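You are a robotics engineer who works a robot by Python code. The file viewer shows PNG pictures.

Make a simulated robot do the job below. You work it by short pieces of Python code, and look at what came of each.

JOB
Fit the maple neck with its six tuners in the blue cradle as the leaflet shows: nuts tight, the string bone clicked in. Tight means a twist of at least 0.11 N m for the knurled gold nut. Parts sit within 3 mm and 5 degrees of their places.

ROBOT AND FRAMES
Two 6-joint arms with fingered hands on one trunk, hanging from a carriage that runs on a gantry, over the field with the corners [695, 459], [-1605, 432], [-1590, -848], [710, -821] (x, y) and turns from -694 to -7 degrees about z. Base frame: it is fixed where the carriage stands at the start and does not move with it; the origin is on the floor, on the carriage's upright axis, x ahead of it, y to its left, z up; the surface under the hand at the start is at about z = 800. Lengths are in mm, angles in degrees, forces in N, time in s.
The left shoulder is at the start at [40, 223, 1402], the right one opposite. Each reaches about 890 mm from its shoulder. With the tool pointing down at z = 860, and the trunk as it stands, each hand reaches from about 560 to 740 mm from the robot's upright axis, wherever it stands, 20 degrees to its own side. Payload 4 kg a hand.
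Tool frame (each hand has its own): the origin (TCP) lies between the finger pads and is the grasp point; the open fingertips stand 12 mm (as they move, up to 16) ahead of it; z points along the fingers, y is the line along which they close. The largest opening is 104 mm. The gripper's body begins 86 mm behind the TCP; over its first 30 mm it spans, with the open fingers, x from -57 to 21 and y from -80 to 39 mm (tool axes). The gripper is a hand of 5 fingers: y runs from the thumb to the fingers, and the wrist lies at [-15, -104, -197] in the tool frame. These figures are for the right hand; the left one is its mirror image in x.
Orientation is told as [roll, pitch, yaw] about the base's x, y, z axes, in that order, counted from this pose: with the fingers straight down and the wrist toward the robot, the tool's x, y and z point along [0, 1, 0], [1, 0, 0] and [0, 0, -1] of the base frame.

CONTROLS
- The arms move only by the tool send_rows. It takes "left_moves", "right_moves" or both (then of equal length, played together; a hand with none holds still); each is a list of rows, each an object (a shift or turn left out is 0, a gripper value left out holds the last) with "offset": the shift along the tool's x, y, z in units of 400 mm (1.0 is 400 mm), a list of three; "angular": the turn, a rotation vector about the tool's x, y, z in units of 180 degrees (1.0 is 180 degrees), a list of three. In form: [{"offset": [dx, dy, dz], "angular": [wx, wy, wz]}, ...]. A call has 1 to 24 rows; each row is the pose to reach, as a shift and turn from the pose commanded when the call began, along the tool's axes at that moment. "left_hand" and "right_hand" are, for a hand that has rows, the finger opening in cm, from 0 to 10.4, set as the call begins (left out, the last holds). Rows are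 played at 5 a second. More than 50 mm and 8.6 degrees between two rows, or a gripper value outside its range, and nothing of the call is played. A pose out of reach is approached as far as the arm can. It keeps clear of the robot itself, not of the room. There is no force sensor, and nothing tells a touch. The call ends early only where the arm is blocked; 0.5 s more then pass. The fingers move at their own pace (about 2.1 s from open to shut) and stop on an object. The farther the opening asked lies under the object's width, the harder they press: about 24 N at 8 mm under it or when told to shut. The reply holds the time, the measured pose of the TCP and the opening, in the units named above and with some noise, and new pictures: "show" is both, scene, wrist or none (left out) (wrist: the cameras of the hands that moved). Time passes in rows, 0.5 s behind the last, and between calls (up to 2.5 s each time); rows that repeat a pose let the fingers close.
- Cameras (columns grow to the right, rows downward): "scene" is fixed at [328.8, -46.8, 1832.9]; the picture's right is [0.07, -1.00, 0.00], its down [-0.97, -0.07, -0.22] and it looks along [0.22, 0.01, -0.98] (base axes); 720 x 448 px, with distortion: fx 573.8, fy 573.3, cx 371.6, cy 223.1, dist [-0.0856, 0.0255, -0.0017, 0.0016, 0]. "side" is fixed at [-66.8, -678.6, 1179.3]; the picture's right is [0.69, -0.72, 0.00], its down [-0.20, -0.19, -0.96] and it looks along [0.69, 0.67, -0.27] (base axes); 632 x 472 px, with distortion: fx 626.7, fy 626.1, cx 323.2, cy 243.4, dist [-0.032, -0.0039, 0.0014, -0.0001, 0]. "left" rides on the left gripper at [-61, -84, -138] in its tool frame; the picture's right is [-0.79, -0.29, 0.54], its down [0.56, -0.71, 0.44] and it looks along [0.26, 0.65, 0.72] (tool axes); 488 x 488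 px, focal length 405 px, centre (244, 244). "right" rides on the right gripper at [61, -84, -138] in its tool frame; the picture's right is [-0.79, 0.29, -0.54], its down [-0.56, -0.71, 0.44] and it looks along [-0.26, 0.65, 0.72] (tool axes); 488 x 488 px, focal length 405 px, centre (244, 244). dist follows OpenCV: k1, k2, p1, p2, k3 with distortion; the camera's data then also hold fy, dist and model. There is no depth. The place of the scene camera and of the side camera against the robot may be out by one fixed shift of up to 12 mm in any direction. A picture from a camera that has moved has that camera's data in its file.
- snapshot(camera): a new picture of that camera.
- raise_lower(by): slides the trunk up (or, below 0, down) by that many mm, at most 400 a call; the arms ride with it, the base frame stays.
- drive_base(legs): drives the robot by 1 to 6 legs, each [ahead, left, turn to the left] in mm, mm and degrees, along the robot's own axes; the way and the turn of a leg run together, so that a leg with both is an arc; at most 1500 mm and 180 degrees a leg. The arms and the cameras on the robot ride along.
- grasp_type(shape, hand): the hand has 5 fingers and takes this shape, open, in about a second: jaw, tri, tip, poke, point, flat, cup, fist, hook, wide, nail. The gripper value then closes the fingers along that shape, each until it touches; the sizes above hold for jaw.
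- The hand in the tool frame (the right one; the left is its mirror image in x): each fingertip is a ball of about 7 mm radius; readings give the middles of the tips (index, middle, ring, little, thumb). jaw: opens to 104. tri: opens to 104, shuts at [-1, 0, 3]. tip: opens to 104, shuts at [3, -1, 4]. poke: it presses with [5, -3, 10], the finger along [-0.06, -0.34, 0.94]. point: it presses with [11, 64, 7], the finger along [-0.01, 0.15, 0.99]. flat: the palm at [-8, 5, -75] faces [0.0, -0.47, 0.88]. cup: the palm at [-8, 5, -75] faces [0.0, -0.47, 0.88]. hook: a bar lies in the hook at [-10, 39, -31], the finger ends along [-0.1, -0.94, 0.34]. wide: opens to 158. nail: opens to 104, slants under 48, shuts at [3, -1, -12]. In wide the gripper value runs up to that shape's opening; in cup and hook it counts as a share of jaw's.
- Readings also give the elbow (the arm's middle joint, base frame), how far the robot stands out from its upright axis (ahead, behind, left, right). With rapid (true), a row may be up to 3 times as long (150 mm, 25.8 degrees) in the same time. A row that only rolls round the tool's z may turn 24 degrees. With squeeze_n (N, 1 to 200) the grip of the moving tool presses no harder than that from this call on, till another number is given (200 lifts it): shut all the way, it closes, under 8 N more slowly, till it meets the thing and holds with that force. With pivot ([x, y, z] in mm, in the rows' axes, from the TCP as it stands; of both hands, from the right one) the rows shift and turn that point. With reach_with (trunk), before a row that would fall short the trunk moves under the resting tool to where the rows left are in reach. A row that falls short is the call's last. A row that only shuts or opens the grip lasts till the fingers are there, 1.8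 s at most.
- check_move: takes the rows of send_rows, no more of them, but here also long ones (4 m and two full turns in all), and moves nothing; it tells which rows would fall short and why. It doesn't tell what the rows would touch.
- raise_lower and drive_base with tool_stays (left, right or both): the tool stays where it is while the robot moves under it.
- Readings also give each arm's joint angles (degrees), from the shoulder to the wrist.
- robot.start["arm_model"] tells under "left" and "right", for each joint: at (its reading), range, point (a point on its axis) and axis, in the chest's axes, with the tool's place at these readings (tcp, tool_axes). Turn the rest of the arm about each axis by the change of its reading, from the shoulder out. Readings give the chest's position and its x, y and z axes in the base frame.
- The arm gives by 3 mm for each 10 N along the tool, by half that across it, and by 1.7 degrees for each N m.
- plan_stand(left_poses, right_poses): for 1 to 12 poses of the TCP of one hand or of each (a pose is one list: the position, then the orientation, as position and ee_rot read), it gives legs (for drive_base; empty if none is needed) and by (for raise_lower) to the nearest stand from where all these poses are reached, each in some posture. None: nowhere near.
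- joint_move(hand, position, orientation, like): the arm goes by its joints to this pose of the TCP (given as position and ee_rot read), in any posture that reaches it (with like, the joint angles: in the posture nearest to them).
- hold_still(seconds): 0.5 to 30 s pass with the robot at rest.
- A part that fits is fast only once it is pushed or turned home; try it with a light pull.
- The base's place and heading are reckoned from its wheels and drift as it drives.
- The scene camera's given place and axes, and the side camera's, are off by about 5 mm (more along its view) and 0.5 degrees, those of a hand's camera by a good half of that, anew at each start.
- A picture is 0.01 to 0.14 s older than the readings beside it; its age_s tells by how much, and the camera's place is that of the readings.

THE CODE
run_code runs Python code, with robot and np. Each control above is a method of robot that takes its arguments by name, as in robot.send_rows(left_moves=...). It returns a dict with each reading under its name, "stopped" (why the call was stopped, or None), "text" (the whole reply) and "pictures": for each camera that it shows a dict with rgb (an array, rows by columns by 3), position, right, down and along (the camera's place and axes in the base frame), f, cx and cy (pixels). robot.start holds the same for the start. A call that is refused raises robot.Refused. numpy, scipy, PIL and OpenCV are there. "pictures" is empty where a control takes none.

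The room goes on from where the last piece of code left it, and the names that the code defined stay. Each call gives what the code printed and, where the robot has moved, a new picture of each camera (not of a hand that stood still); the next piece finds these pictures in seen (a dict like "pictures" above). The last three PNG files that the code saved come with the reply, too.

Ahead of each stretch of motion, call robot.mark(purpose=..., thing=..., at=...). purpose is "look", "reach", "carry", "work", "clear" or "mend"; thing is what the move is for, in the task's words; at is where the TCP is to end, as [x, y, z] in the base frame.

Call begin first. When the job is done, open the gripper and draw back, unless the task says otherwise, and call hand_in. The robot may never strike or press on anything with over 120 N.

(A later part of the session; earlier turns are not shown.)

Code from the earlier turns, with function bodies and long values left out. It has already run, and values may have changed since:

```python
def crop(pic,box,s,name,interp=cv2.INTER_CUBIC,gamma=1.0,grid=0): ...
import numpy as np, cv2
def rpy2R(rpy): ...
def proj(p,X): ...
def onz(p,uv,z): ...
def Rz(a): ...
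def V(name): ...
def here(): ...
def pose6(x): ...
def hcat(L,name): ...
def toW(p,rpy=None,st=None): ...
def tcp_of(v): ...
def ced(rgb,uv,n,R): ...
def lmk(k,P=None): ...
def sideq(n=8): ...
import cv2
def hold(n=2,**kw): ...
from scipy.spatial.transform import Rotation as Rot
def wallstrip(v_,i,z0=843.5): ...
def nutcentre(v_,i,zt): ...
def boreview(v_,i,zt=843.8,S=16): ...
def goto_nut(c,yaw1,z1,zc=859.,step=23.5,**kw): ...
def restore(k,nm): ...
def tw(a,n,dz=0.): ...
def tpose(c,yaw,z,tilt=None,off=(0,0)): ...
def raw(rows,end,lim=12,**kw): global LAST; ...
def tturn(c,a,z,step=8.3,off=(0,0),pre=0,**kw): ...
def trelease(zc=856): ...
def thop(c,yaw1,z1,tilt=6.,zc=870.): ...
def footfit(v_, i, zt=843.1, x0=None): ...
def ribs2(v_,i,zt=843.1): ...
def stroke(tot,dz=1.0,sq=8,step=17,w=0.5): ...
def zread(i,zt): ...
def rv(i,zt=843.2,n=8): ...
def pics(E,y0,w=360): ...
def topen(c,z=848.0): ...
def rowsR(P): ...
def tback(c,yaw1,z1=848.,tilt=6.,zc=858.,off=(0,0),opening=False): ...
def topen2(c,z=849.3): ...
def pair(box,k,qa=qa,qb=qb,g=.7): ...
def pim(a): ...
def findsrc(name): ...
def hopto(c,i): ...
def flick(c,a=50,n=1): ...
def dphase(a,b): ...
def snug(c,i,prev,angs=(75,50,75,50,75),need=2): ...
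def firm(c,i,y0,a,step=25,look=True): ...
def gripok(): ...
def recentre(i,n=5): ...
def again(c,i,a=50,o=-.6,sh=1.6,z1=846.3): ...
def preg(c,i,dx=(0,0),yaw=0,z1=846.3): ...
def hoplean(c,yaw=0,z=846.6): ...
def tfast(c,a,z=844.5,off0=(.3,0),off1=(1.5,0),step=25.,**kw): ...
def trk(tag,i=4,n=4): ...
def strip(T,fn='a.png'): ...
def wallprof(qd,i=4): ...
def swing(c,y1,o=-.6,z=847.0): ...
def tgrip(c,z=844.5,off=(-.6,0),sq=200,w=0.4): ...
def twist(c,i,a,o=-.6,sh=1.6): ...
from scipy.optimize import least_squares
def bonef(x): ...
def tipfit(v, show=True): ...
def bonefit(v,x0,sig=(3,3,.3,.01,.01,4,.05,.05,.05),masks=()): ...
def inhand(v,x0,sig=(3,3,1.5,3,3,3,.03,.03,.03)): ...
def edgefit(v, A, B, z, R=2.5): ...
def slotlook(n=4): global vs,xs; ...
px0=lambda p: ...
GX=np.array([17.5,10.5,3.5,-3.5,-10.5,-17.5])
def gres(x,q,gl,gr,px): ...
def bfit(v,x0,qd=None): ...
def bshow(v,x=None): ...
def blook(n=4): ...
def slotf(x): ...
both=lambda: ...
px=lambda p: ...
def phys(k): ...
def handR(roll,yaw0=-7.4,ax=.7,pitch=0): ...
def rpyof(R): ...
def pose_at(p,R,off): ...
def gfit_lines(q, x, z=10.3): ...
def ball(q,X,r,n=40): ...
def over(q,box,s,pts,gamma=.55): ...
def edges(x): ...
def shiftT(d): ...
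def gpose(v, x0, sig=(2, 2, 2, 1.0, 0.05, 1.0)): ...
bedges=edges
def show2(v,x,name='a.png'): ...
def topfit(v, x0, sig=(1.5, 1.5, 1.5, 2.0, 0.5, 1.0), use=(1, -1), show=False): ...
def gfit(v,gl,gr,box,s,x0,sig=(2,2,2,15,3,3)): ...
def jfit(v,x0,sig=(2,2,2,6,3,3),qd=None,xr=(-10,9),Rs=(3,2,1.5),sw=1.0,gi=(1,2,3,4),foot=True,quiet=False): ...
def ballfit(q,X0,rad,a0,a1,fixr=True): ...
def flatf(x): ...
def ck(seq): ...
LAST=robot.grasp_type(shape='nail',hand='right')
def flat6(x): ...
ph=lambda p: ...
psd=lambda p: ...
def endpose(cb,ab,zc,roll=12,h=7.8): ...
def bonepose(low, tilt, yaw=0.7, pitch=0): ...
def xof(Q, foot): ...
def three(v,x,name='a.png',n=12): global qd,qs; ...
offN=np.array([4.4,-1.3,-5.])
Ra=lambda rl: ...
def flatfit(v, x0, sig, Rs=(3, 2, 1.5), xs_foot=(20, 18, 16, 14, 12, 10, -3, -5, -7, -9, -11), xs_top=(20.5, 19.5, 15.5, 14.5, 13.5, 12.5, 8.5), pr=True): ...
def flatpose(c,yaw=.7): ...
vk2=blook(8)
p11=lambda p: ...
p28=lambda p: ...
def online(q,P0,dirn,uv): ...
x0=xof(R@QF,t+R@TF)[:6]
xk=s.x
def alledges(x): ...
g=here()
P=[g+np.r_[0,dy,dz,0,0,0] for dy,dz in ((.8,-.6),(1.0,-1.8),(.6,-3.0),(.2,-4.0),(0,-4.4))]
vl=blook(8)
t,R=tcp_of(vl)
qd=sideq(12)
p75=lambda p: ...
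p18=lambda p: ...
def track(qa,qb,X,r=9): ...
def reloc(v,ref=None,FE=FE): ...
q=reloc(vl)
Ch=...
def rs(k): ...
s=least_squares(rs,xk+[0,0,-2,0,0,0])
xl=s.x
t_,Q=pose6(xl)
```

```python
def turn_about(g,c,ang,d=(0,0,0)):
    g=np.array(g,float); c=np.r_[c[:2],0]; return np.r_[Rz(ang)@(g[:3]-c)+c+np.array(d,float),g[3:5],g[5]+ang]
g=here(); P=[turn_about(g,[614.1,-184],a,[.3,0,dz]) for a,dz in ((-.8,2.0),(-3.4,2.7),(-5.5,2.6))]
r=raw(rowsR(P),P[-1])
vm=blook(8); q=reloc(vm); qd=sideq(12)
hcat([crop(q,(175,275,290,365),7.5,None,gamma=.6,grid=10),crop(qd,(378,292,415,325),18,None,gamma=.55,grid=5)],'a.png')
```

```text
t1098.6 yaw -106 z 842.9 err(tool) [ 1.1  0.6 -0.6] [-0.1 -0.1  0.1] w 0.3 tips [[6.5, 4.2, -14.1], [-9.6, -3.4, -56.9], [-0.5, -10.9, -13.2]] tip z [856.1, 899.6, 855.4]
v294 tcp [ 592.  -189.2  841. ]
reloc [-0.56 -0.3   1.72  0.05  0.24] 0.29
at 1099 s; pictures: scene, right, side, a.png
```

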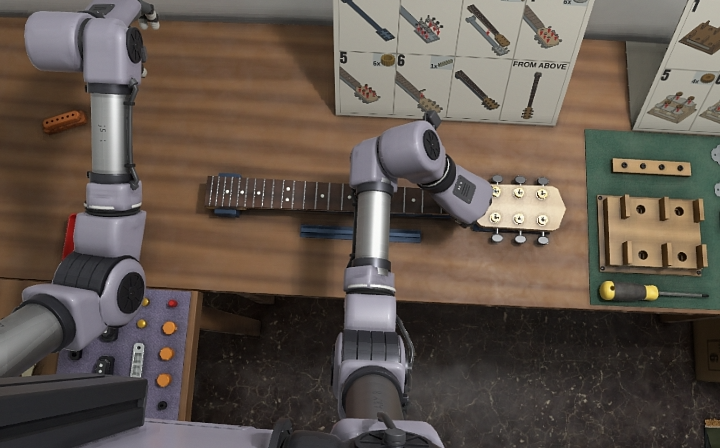

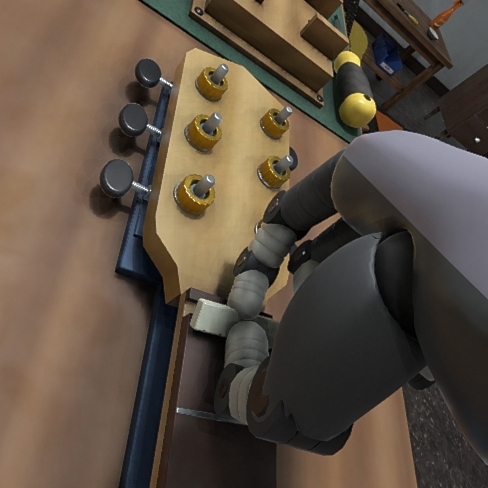

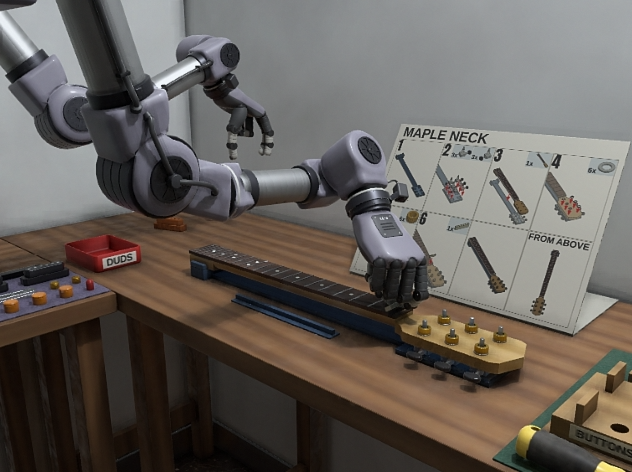

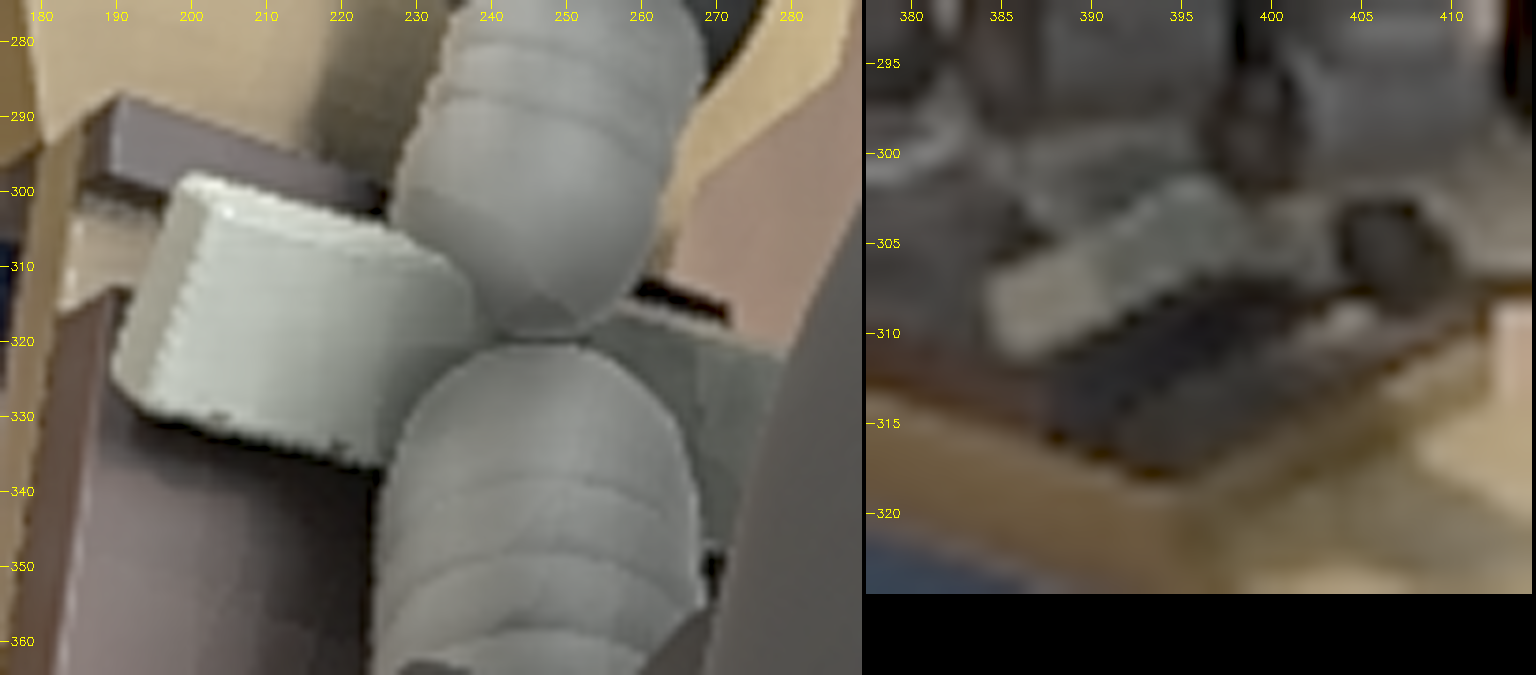

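```python
def cornerfit(q,qd,hand,line,side,x0,zD=None):
    Ch=list(zip([(21.45,-5.15,0),(21.45,-5.15,6),(21.45,5.15,6),(21.45,5.15,0),(17.5,5.15,6),(10.5,5.15,6)],hand))
    def rs(k):
        t_,Q=pose6(k); r=[proj(q,t_+Q@np.array(a))[0]-p75(b) for a,b in Ch]
        r.append([online(q,t_+Q@[-10,-5.15,0],Q[:,0],p75(line))])
        for a,b in zip([(-21.45,5.15,0),(-21.45,5.15,6),(-21.45,-5.15,0)],side): r.append(1.5*(proj(qd,t_+Q@np.array(a))[0]-p18(b)))
        if zD: r.append([((t_+Q@[21.45,5.15,0])[2]-zD)*1.5])
        return np.concatenate(r)
    s=least_squares(rs,x0); x=s.x; print(np.round(x,1),np.round(s.fun,1)); t_,Q=pose6(x)
    for e in (21.45,-21.45): print('A,B,C,D',np.round([t_+Q@[e,a,b] for a,b in ((-5.15,0),(-5.15,6),(5.15,6),(5.15,0))],1).tolist())
    hcat([over(q,(175,275,290,365),7,[((255,0,0),proj(q,alledges(x))),((0,255,0),proj(q,np.c_[np.linspace(572,615,20),np.linspace(-188.8,-188.3,20),np.full(20,844.8)]))],gamma=.6),over(qd,(378,292,415,325),19,[((255,0,0),proj(qd,alledges(x)))],gamma=.55)],'a.png'); return x
xm=cornerfit(q,qd,[(181,176),(212,208),(146,412),(112,378),(220,424),(338,452)],(783,358),[(1013,362),(985,283),(1118,328)],xl,844.6)
print(np.round(onz(q,np.array([p75((115,286)),p75((120,95)),p75((728,312))]),844.8)[0],1),np.round(onz(q,np.array([p75((120,95)),p75((728,308))]),842.2),1))
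```

```text
[ 593.3 -189.1  847.9  -32.3   -0.8    3.3] [-1.1  0.8  0.7  0.1  0.5 -0.6 -0.7 -0.5 -0.1  0.   0.1  0.1 -0.8 -0.3  0.1 -0.6  0.6 -1.  -0.4  0.2]
A,B,C,D [[615.0, -192.4, 850.2], [614.9, -189.2, 855.3], [614.3, -180.5, 849.8], [614.4, -183.7, 844.7]]
A,B,C,D [[572.1, -194.6, 851.0], [572.1, -191.4, 856.1], [571.5, -182.7, 850.6], [571.6, -185.9, 845.5]]
[ 614.7 -188.4  844.8] [[ 614.7 -200.5  842.2]
 [ 572.  -200.8  842.2]]
at 1099 s; pictures: a.png
```

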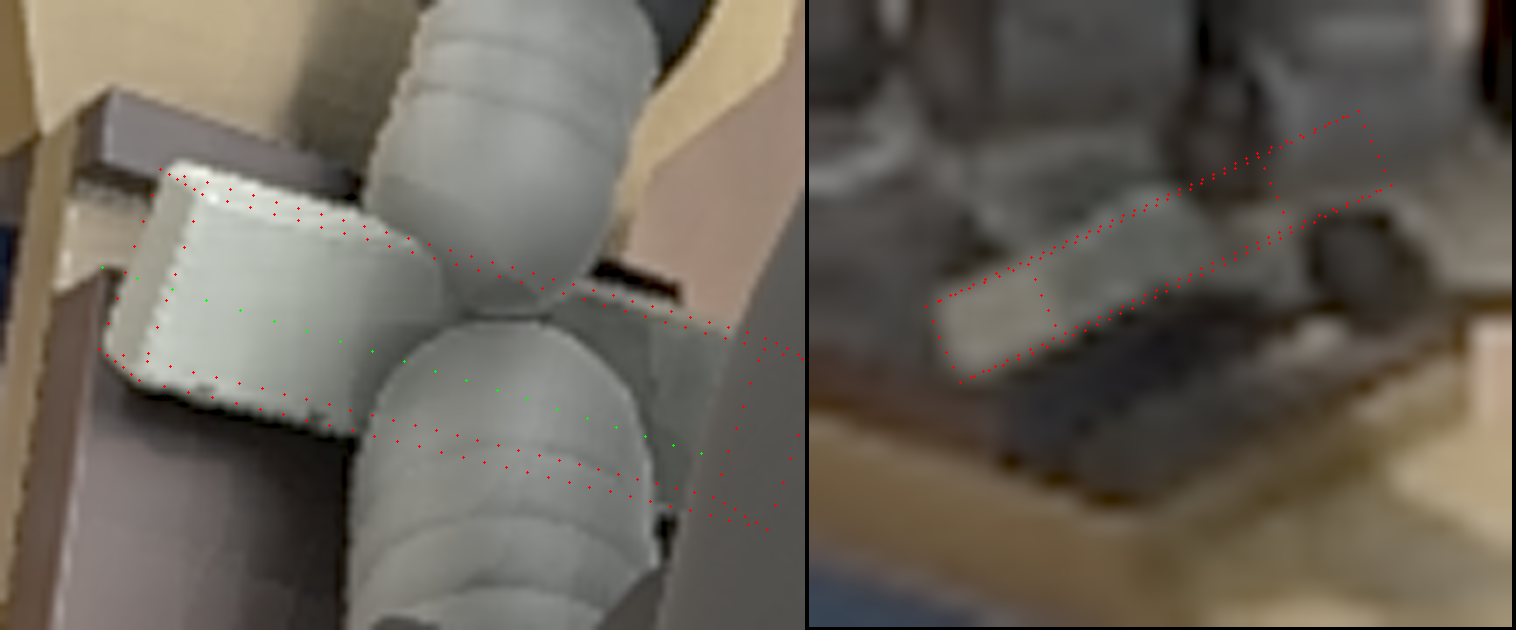

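```python
g=here(); P=[turn_about(g,[607,-184],-2.8,[0,0,0])]
r=raw(rowsR(P),P[-1])
vn=blook(8); q=reloc(vn); qd=sideq(12)
hcat([crop(q,(175,275,290,365),7.5,None,gamma=.6,grid=10),crop(qd,(378,292,415,325),18,None,gamma=.55,grid=5)],'a.png')
```

```text
t1099.2 yaw -109 z 842.9 err(tool) [ 1.   0.9 -0.9] [-0.1 -0.1  0.1] w 0.3 tips [[6.5, 4.2, -14.1], [-9.6, -3.4, -56.9], [-0.5, -10.9, -13.2]] tip z [855.8, 899.3, 855.1]
v295 tcp [ 590.8 -188.7  840.7]
reloc [ 0.34 -0.17  1.73  0.07  0.56] 0.64
at 1099 s; pictures: scene, side, a.png
```

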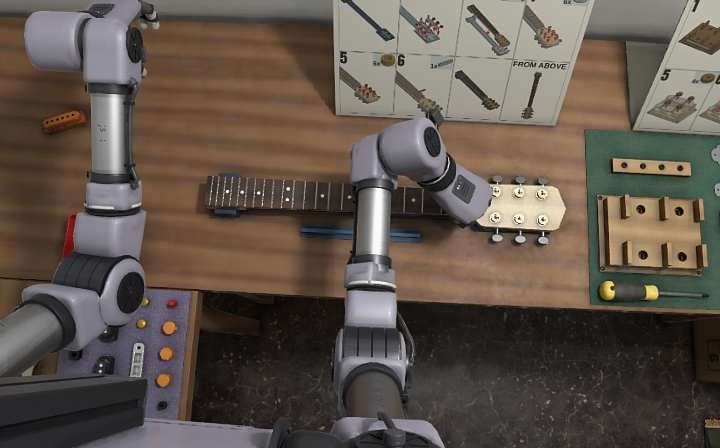

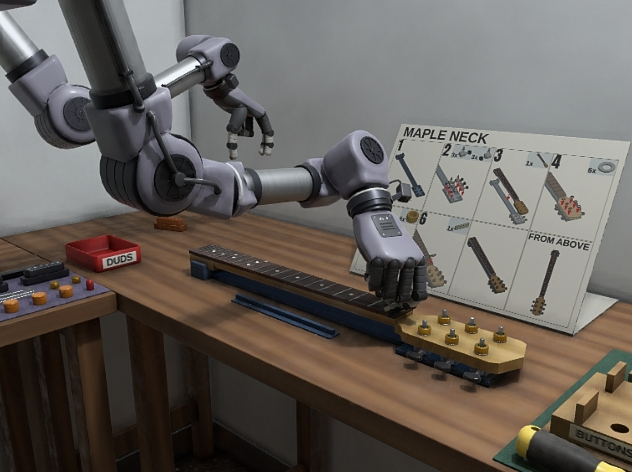

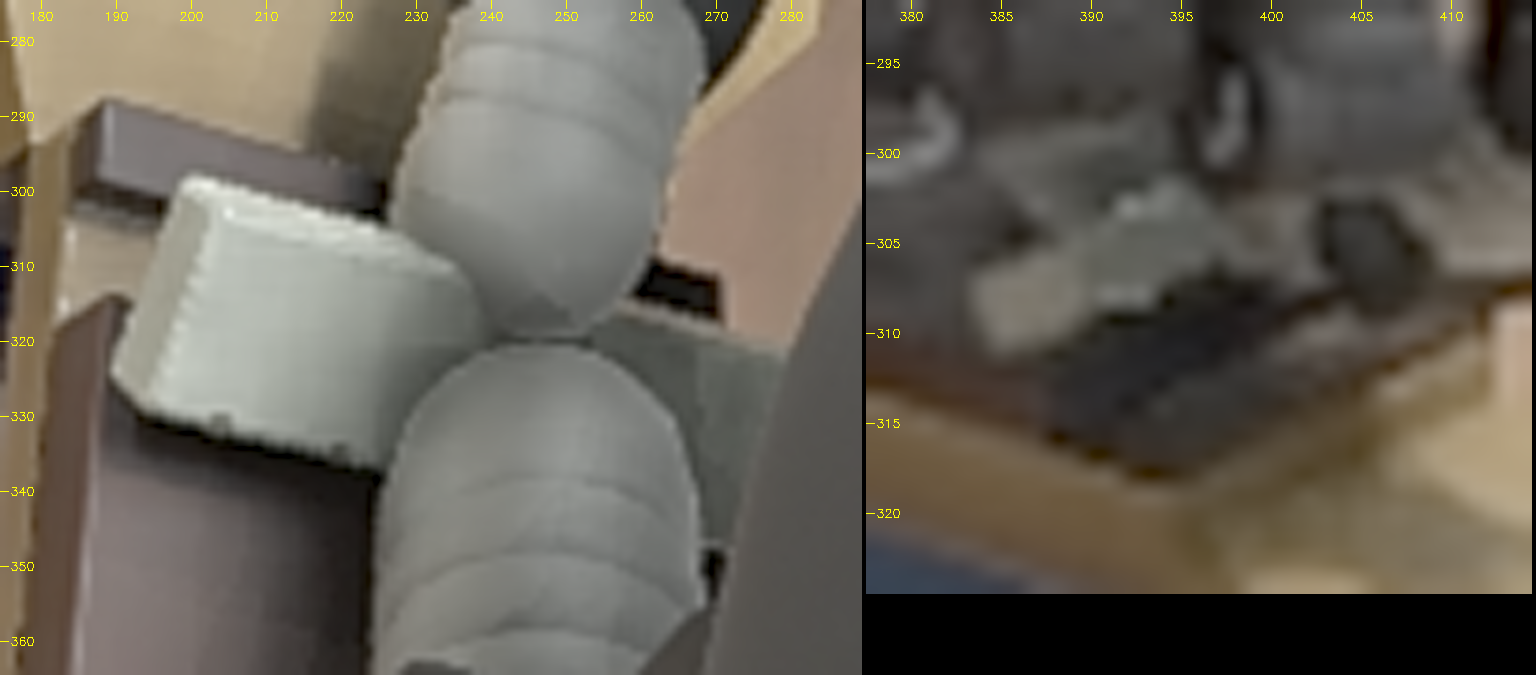

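```python
xn=cornerfit(q,qd,[(182,177),(212,210),(146,414),(112,378),(221,426),(339,456)],(783,357),[(995,356),(968,277),(1098,322)],xm,844.6)
print(np.round(onz(q,np.array([p75((107,293))]),844.8)[0],1),np.round(onz(q,np.array([p75((106,100)),p75((718,277))]),842.2),1))
```

```text
[ 593.1 -188.5  848.   -32.9    0.9    0.6] [-1.1  0.8  0.8  0.1  0.5 -0.5 -0.6 -0.3 -0.2  0.1  0.  -0.2 -0.7 -0.2  0.  -0.5  0.6 -1.1 -0.4  0.2]
A,B,C,D [[614.6, -192.7, 850.3], [614.7, -189.5, 855.4], [614.6, -180.8, 849.8], [614.5, -184.1, 844.7]]
A,B,C,D [[571.7, -192.9, 851.2], [571.8, -189.7, 856.2], [571.7, -181.0, 850.6], [571.6, -184.3, 845.6]]
[ 615.  -188.4  844.8] [[ 614.8 -200.4  842.2]
 [ 572.2 -201.   842.2]]
at 1099 s; pictures: a.png
```

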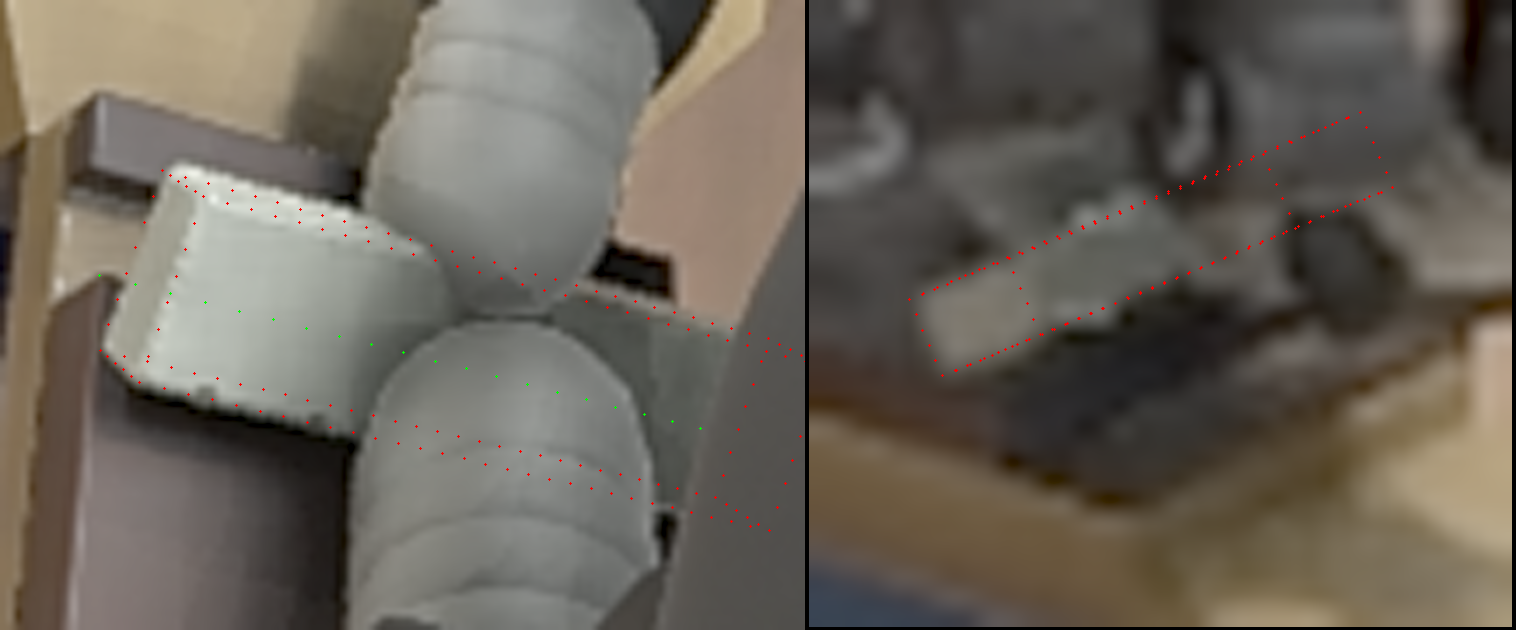

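```python
robot.mark(purpose='work',thing='string bone',at=[float(a) for a in here()[:3]])
r=hold(1,right_hand=2.2)
vo=blook(8); q=reloc(vo); qd=sideq(12)
hcat([crop(q,(175,275,290,365),7.5,None,gamma=.6,grid=10),crop(qd,(378,292,415,325),18,None,gamma=.55,grid=5)],'a.png')
```

```text
t1100.7 yaw -109 z 842.9 err(tool) [ 1.1  1.1 -0.9] [-0.1 -0.1  0.1] w 22.1 tips [[6.9, 17.2, -11.3], [-9.9, -4.7, -47.7], [-0.3, -20.1, -13.4]] tip z [853.1, 890.1, 855.2]
v296 tcp [ 590.8 -188.9  840.6]
reloc [ 0.36 -0.24  1.77 -0.12  0.43] 0.76
at 1101 s; pictures: scene, right, side, a.png
```

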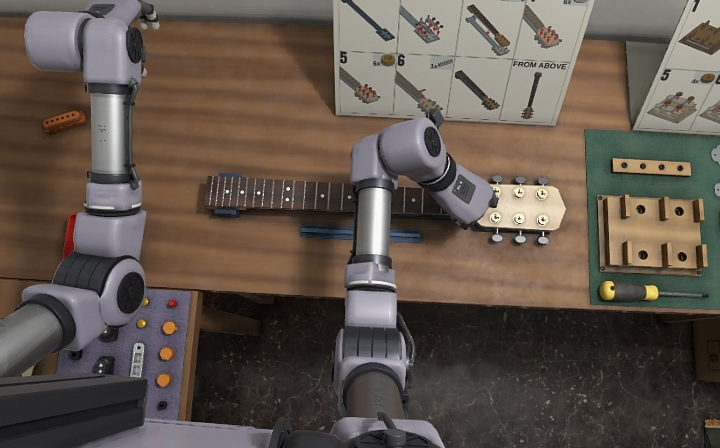

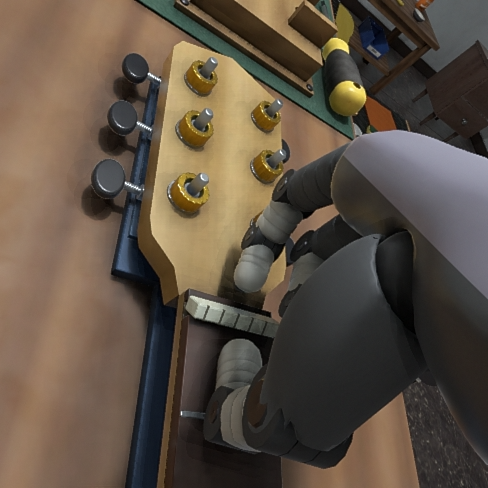

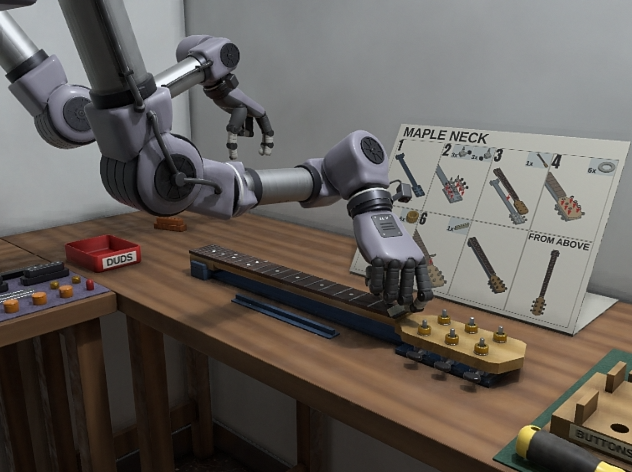

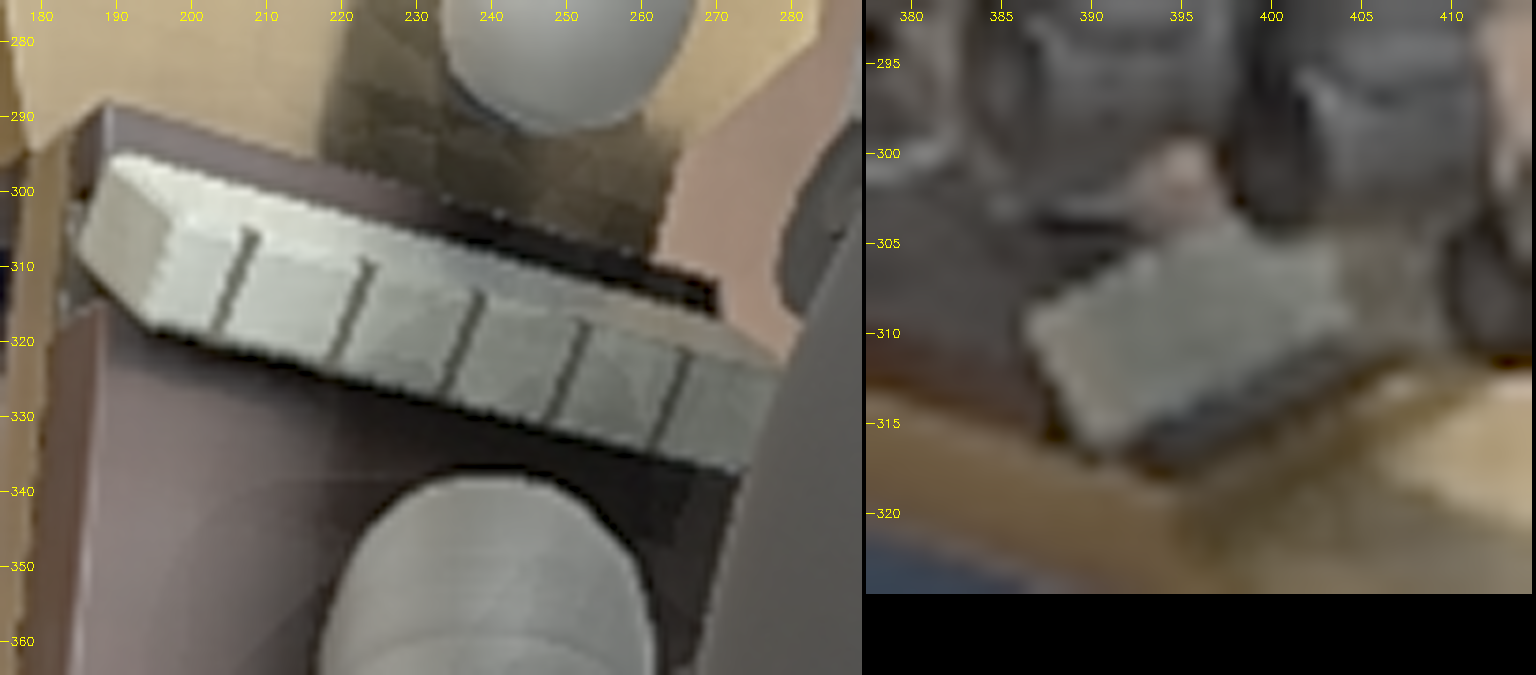

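```python
def gfit2(q,gl,gr,px_,x0,sig=(2,2,.5,15,.5,2),extra=()):
    def res(k):
        t_,Q=pose6(k); r=[]
        for i,(a,b) in enumerate(zip(gl,gr)):
            if a is not None: r+=list(proj(q,t_+Q@[GX[i],3,10.3])[0]-px_(a))
            if b is not None: r+=list(proj(q,t_+Q@[GX[i],-3,10.3])[0]-px_(b))
        for a,b in extra: r+=list(proj(q,t_+Q@np.array(a))[0]-px_(b))
        return np.r_[np.array(r)/.4,(k-np.array(x0[:6]))/np.array(sig)]
    s0=least_squares(res,x0[:6]); x=np.r_[s0.x,42.9,6,10.3]; sd=np.sqrt(np.diag(np.linalg.inv(s0.jac.T@s0.jac))); t_,Q=pose6(x)
    print('bone',np.round(x[:6],1),np.round(sd,1),'rms',np.round(np.std(s0.fun[:-6])*.4,2))
    for xx in (21.4,-21.4): print('  low, raised, T1, T2',np.round([t_+Q@[xx,yy,zz] for yy,zz in ((3,0),(-3,0),(3,10.3),(-3,10.3))],1).tolist())
    return x
xo=gfit2(q,[(217,333),(337,368),(447,398),(553,425),(652,450)],[(250,236),(368,265),(480,296),(587,326),(687,354)],p75,np.r_[593.5,-195,841.8,-40,0,.7],extra=[((21.45,-3,0),(112,158)),((21.45,3,0),(77,243)),((21.45,3,10.3),(143,322)),((21.45,-3,10.3),(172,215))])
t,R=tcp_of(vo); dt=q['position']-V(vo)['position']; tp,_=tipfit(vo); print(np.round(tp,1)); print('balls',np.round([t+dt+R@p[:3] for p in tp],1),'tcp',t+dt,'enc',toW(LAST['right_position']),'cmd',here())
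hcat([over(q,(175,275,290,365),7,[((255,0,0),proj(q,bedges(xo)))],gamma=.6),over(qd,(378,292,415,325),19,[((255,0,0),proj(qd,bedges(xo)))],gamma=.55)],'a.png')
```

```text
bone [ 593.1 -194.8  842.5  -38.     0.8    0.7] [0.3 0.2 0.4 0.7 0.4 0.2] rms 0.71
  low, raised, T1, T2 [[614.4, -192.3, 840.2], [614.5, -197.1, 843.9], [614.6, -186.0, 848.3], [614.7, -190.7, 852.0]]
  low, raised, T1, T2 [[571.7, -192.6, 841.1], [571.8, -197.3, 844.8], [571.8, -186.2, 849.2], [571.9, -191.0, 852.9]]
[[  6.9  17.8 -11.3   6.9]
 [ -0.1 -18.9 -13.4   7.8]]
balls [[ 592.5 -208.3  853.5]
 [ 597.9 -171.4  855.6]] tcp [ 591.19 -189.14  842.42] enc [ 591.33 -190.12  842.  ] cmd [ 590.68 -188.73  842.94   -2.89   -0.52 -108.9 ]
at 1101 s; pictures: a.png
```

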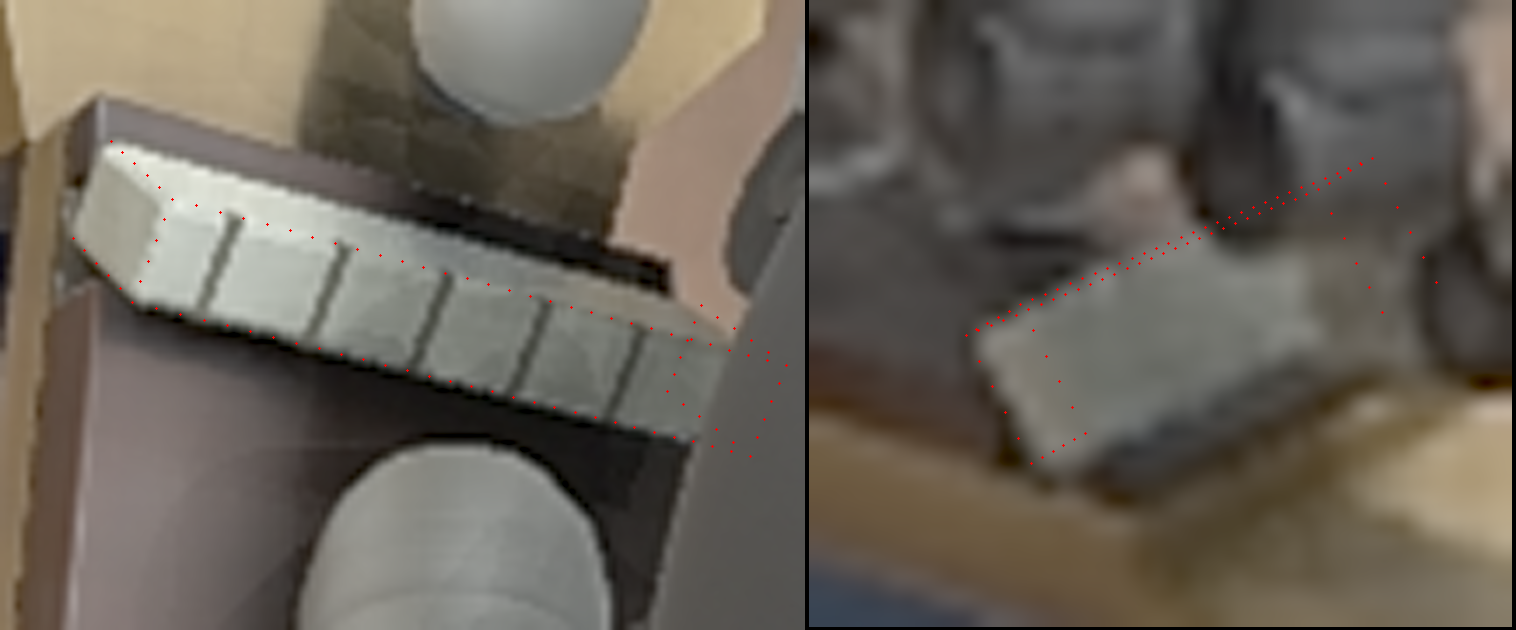

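```python
IB=np.array([6.9,17.8,-11.3]); g=here(); b_cmd=g[:3]+rpy2R(g[3:])@IB; b_act=t+dt+R@IB; EB=b_cmd-b_act; print(EB)
def ballpose(p,yaw,rp=None): return pose_at(np.array(p,float)+EB,rpy2R(np.r_[(g[3:5] if rp is None else rp),yaw]),IB)
P=[ballpose(p,yw,rp) for p,yw,rp in (((593.2,-204.8,853.1),-103.5,(-1.5,-.3)),((593.5,-201.6,852.4),-99,(0,0)),((593.5,-200.1,851.9),-99,(0,0)),((593.5,-198.8,851.6),-99,(0,0)))]; P+=[P[-1]]*2
robot.mark(purpose='work',thing='string bone',at=[float(a) for a in P[-1][:3]])
r=raw(rowsR(P),P[-1])
vp=blook(8); q=reloc(vp); qd=sideq(12); t,R=tcp_of(vp); dt=q['position']-V(vp)['position']; print('ball',np.round(t+dt+R@IB,1))
hcat([crop(q,(175,275,290,365),7.5,None,gamma=.6,grid=10),crop(qd,(378,292,415,325),18,None,gamma=.55,grid=5)],'a.png')
```

```text
[-0.51  0.42  0.53]
t1102.0 yaw -99 z 840.8 err(tool) [ 1.1  1.7 -1.7] [ 0.  -0.1 -0.3] w 22.8 tips [[7.9, 17.9, -12.9], [-9.7, -4.1, -47.1], [0.3, -19.4, -12.6]] tip z [852.0, 886.2, 851.7]
v297 tcp [ 590.1 -181.4  839.9]
reloc [-0.72  1.48  1.08 -0.47  0.09] 0.28
ball [ 593.4 -198.7  852.2]
at 1102 s; pictures: scene, right, side, a.png
```

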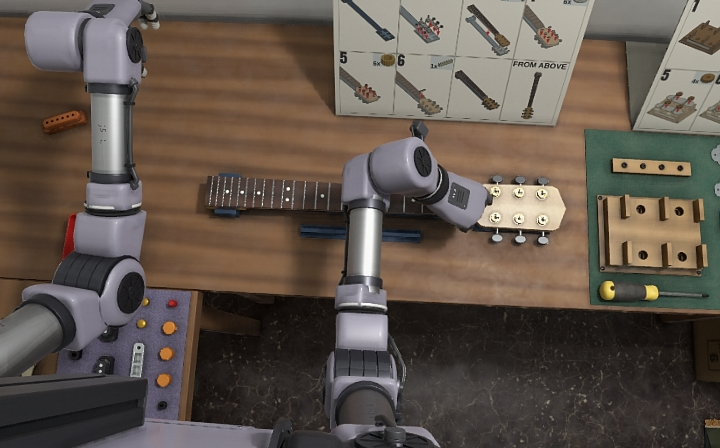

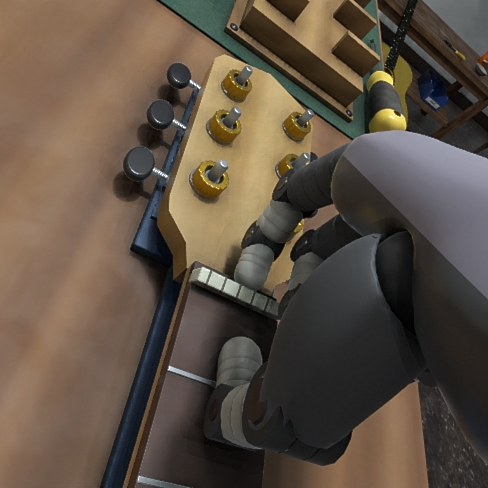

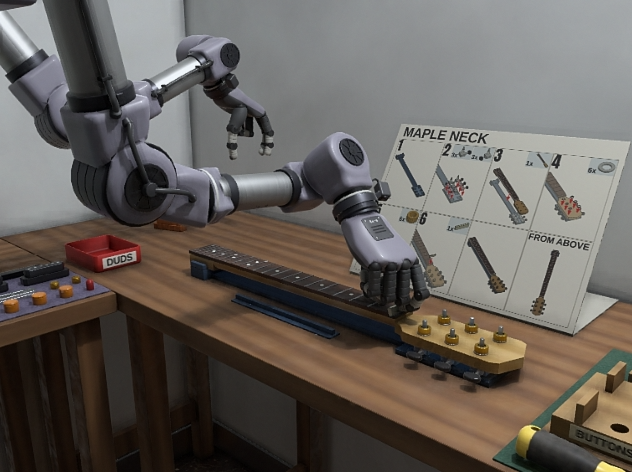

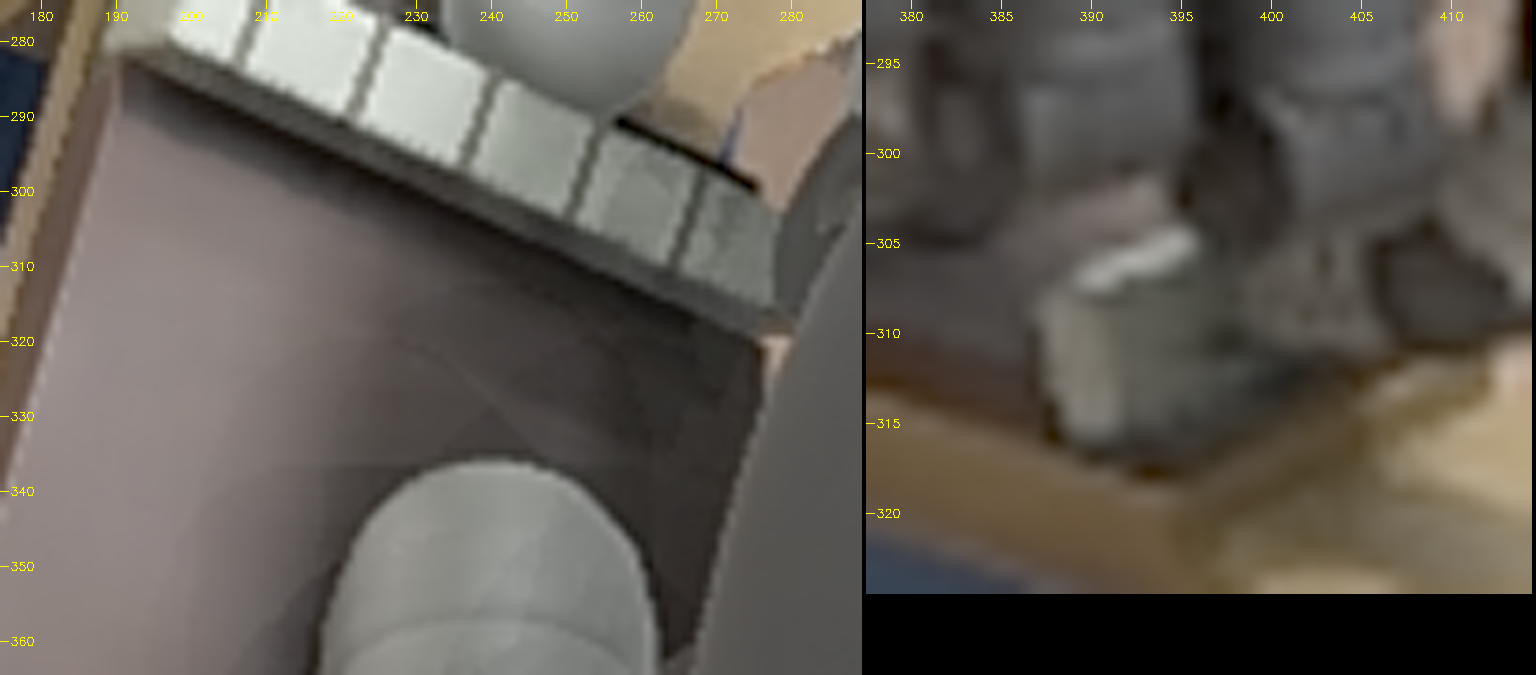

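```python
crop(q,(178,252,290,330),13,'b.png',gamma=.6,grid=10)
def ufit(q,x0,sig=(2,1,1,10,1,1),gi=(0,1,2,3,4),Rs=(4,2.5,1.5),qd=None,xt=(20,19,15,14,13,12,8,7,6),xall=(20,19,15,14,13,12,8,7,6,1,0,-1,-6,-7,-8,-13,-14,-15),pr=True):
    # upright bone: grooves, both long edges of its top, its far end
    rgb=np.asarray(q['rgb'],np.float32); x=np.array(x0,float); m0=x[:6].copy(); f=lambda a,b,c:np.stack(np.broadcast_arrays(np.array(a,float),b,c),1)
    Ls=[f(xall,3.,10.3),f(xt,-3.,10.3),f(21.45,np.linspace(-2,2,5),10.3)]
    for Rr in Rs:
        G=gfit_lines(q,x); t_,Q=pose6(x); D=[]
        for L in Ls:
            uv=proj(q,t_+L@Q.T); d=uv[0]-uv[-1]; d/=np.linalg.norm(d); n=np.tile([-d[1],d[0]],(len(uv),1)); off,st_=ced(rgb,uv,n,Rr); ok=st_>1.5; D.append((L[ok],(uv+off[:,None]*n)[ok],n[ok]))
        def res(k):
            t_,Q=pose6(k); gp=proj(q,t_+np.c_[GX,np.zeros(6),np.full(6,10.3)]@Q.T)
            r=np.concatenate([[2*(gp[i]-G[i][0])@G[i][1] for i in gi]]+[((proj(q,t_+L@Q.T)-U)*n).sum(1) for L,U,n in D if len(L)]); return np.r_[np.sign(r)*np.sqrt(np.log1p((r/.4)**2)),(k-m0)/np.array(sig)]
        s=least_squares(res,x[:6]); x[:6]=s.x
    t_,Q=pose6(x)
    if pr: print('bone',np.round(x[:6],2),'rms',np.round(np.std(s.fun[:-6])*.4,2),'top mid',np.round(t_+Q@[0,0,10.3],2))
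    return x
xp=ufit(q,np.r_[593.3,-192.5,840.5,-10,0,.7,42.9,6,10.3])
hcat([over(q,(178,252,290,330),7,[((255,0,0),proj(q,bedges(xp)))],gamma=.6),over(qd,(378,292,415,325),19,[((255,0,0),proj(qd,bedges(xp)))],gamma=.55)],'a.png')
```

```text
bone [ 593.45 -192.32  842.6   -15.46    1.3     0.25] rms 0.19 top mid [ 593.68 -189.58  852.52]
at 1102 s; pictures: b.png, a.png
```

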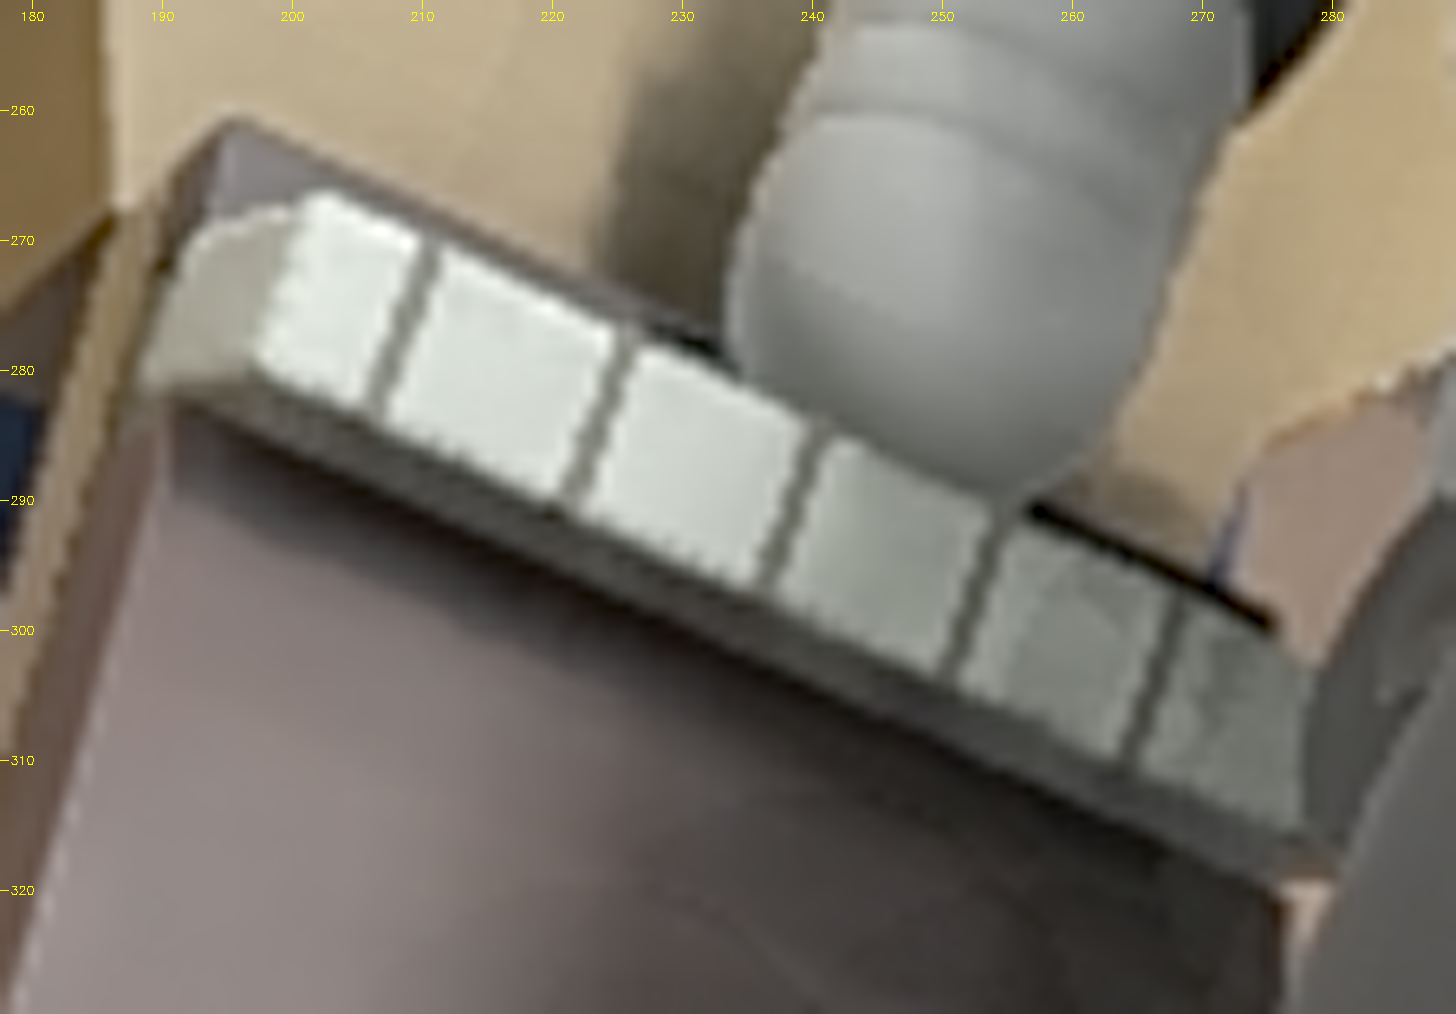

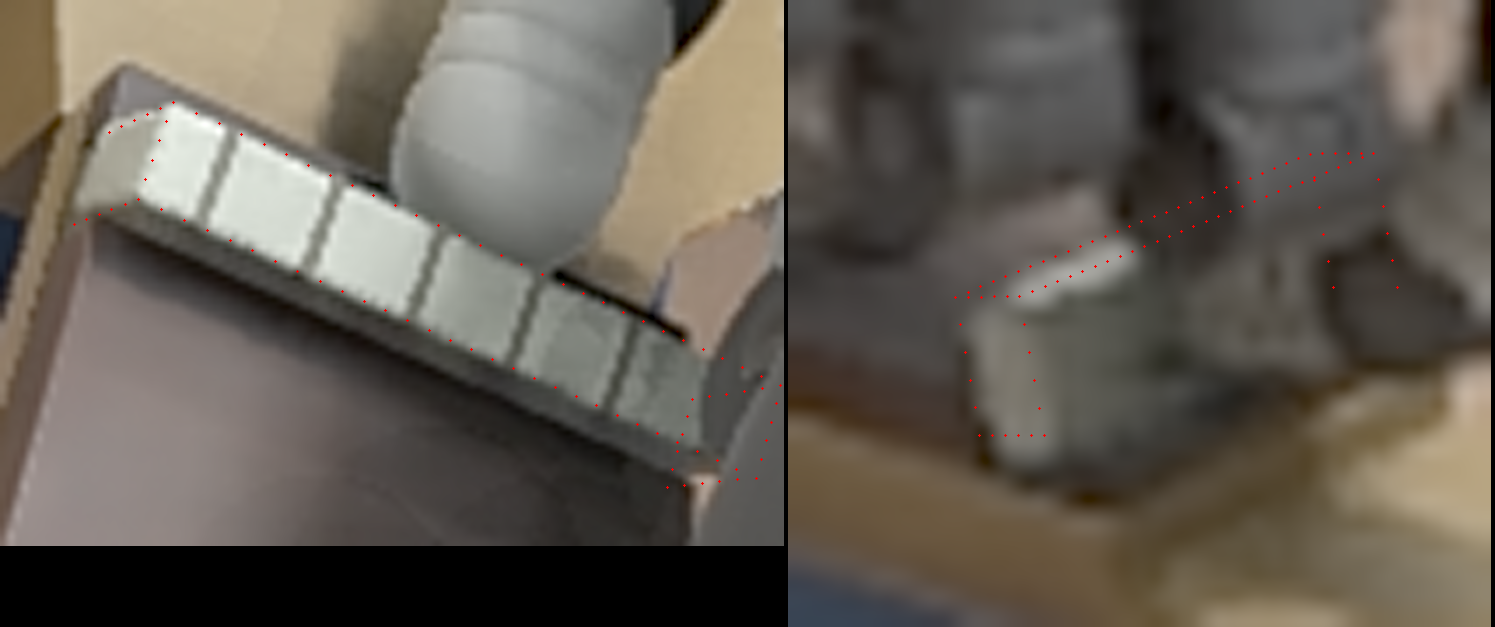

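```python
IB=np.array([7.3,17.8,-12.0]); g=here(); EB=(g[:3]+rpy2R(g[3:])@IB)-(t+dt+R@IB)+[0,0,.3]; print(EB)
def ballpose(p,rx=0,yaw=-99): return pose_at(np.array(p,float)+EB,Rot.from_euler('x',rx,degrees=True).as_matrix()@rpy2R([0,0,yaw]),IB)
b0=t+dt+R@IB; print(b0)
P=[ballpose(p,rx) for p,rx in (((593.4,-201.8,b0[2]+.6),0),((593.4,-202.8,857),1.5),((593.3,-199,861.2),3),((593.2,-193.9,861),4))]
robot.mark(purpose='work',thing='string bone',at=[float(a) for a in P[-1][:3]])
r=raw(rowsR(P),P[-1])
vq=blook(8); q=reloc(vq); qd=sideq(12); t,R=tcp_of(vq); dt=q['position']-V(vq)['position']; print('ball',np.round(t+dt+R@IB,1))
hcat([crop(q,(170,245,290,335),7.3,None,gamma=.6,grid=10),crop(qd,(378,292,415,325),18,None,gamma=.55,grid=5)],'a.png')
```

```text
[-0.37  0.27  0.21]
[ 593.76 -198.72  852.92]
t1103.2 yaw -99 z 850.5 err(tool) [-0.1  1.5 -0.5] [-0.3 -0.3 -0.2] w 22.4 tips [[6.4, 16.6, -11.5], [-9.7, -4.1, -47.1], [0.3, -19.4, -12.6]] tip z [860.2, 897.3, 863.8]
v298 tcp [ 588.4 -173.6  848.9]
reloc [ 0.07 -0.08  0.91 -0.    0.18] 3.61
ball [ 592.8 -193.1  860.5]
at 1103 s; pictures: scene, right, side, a.png
```

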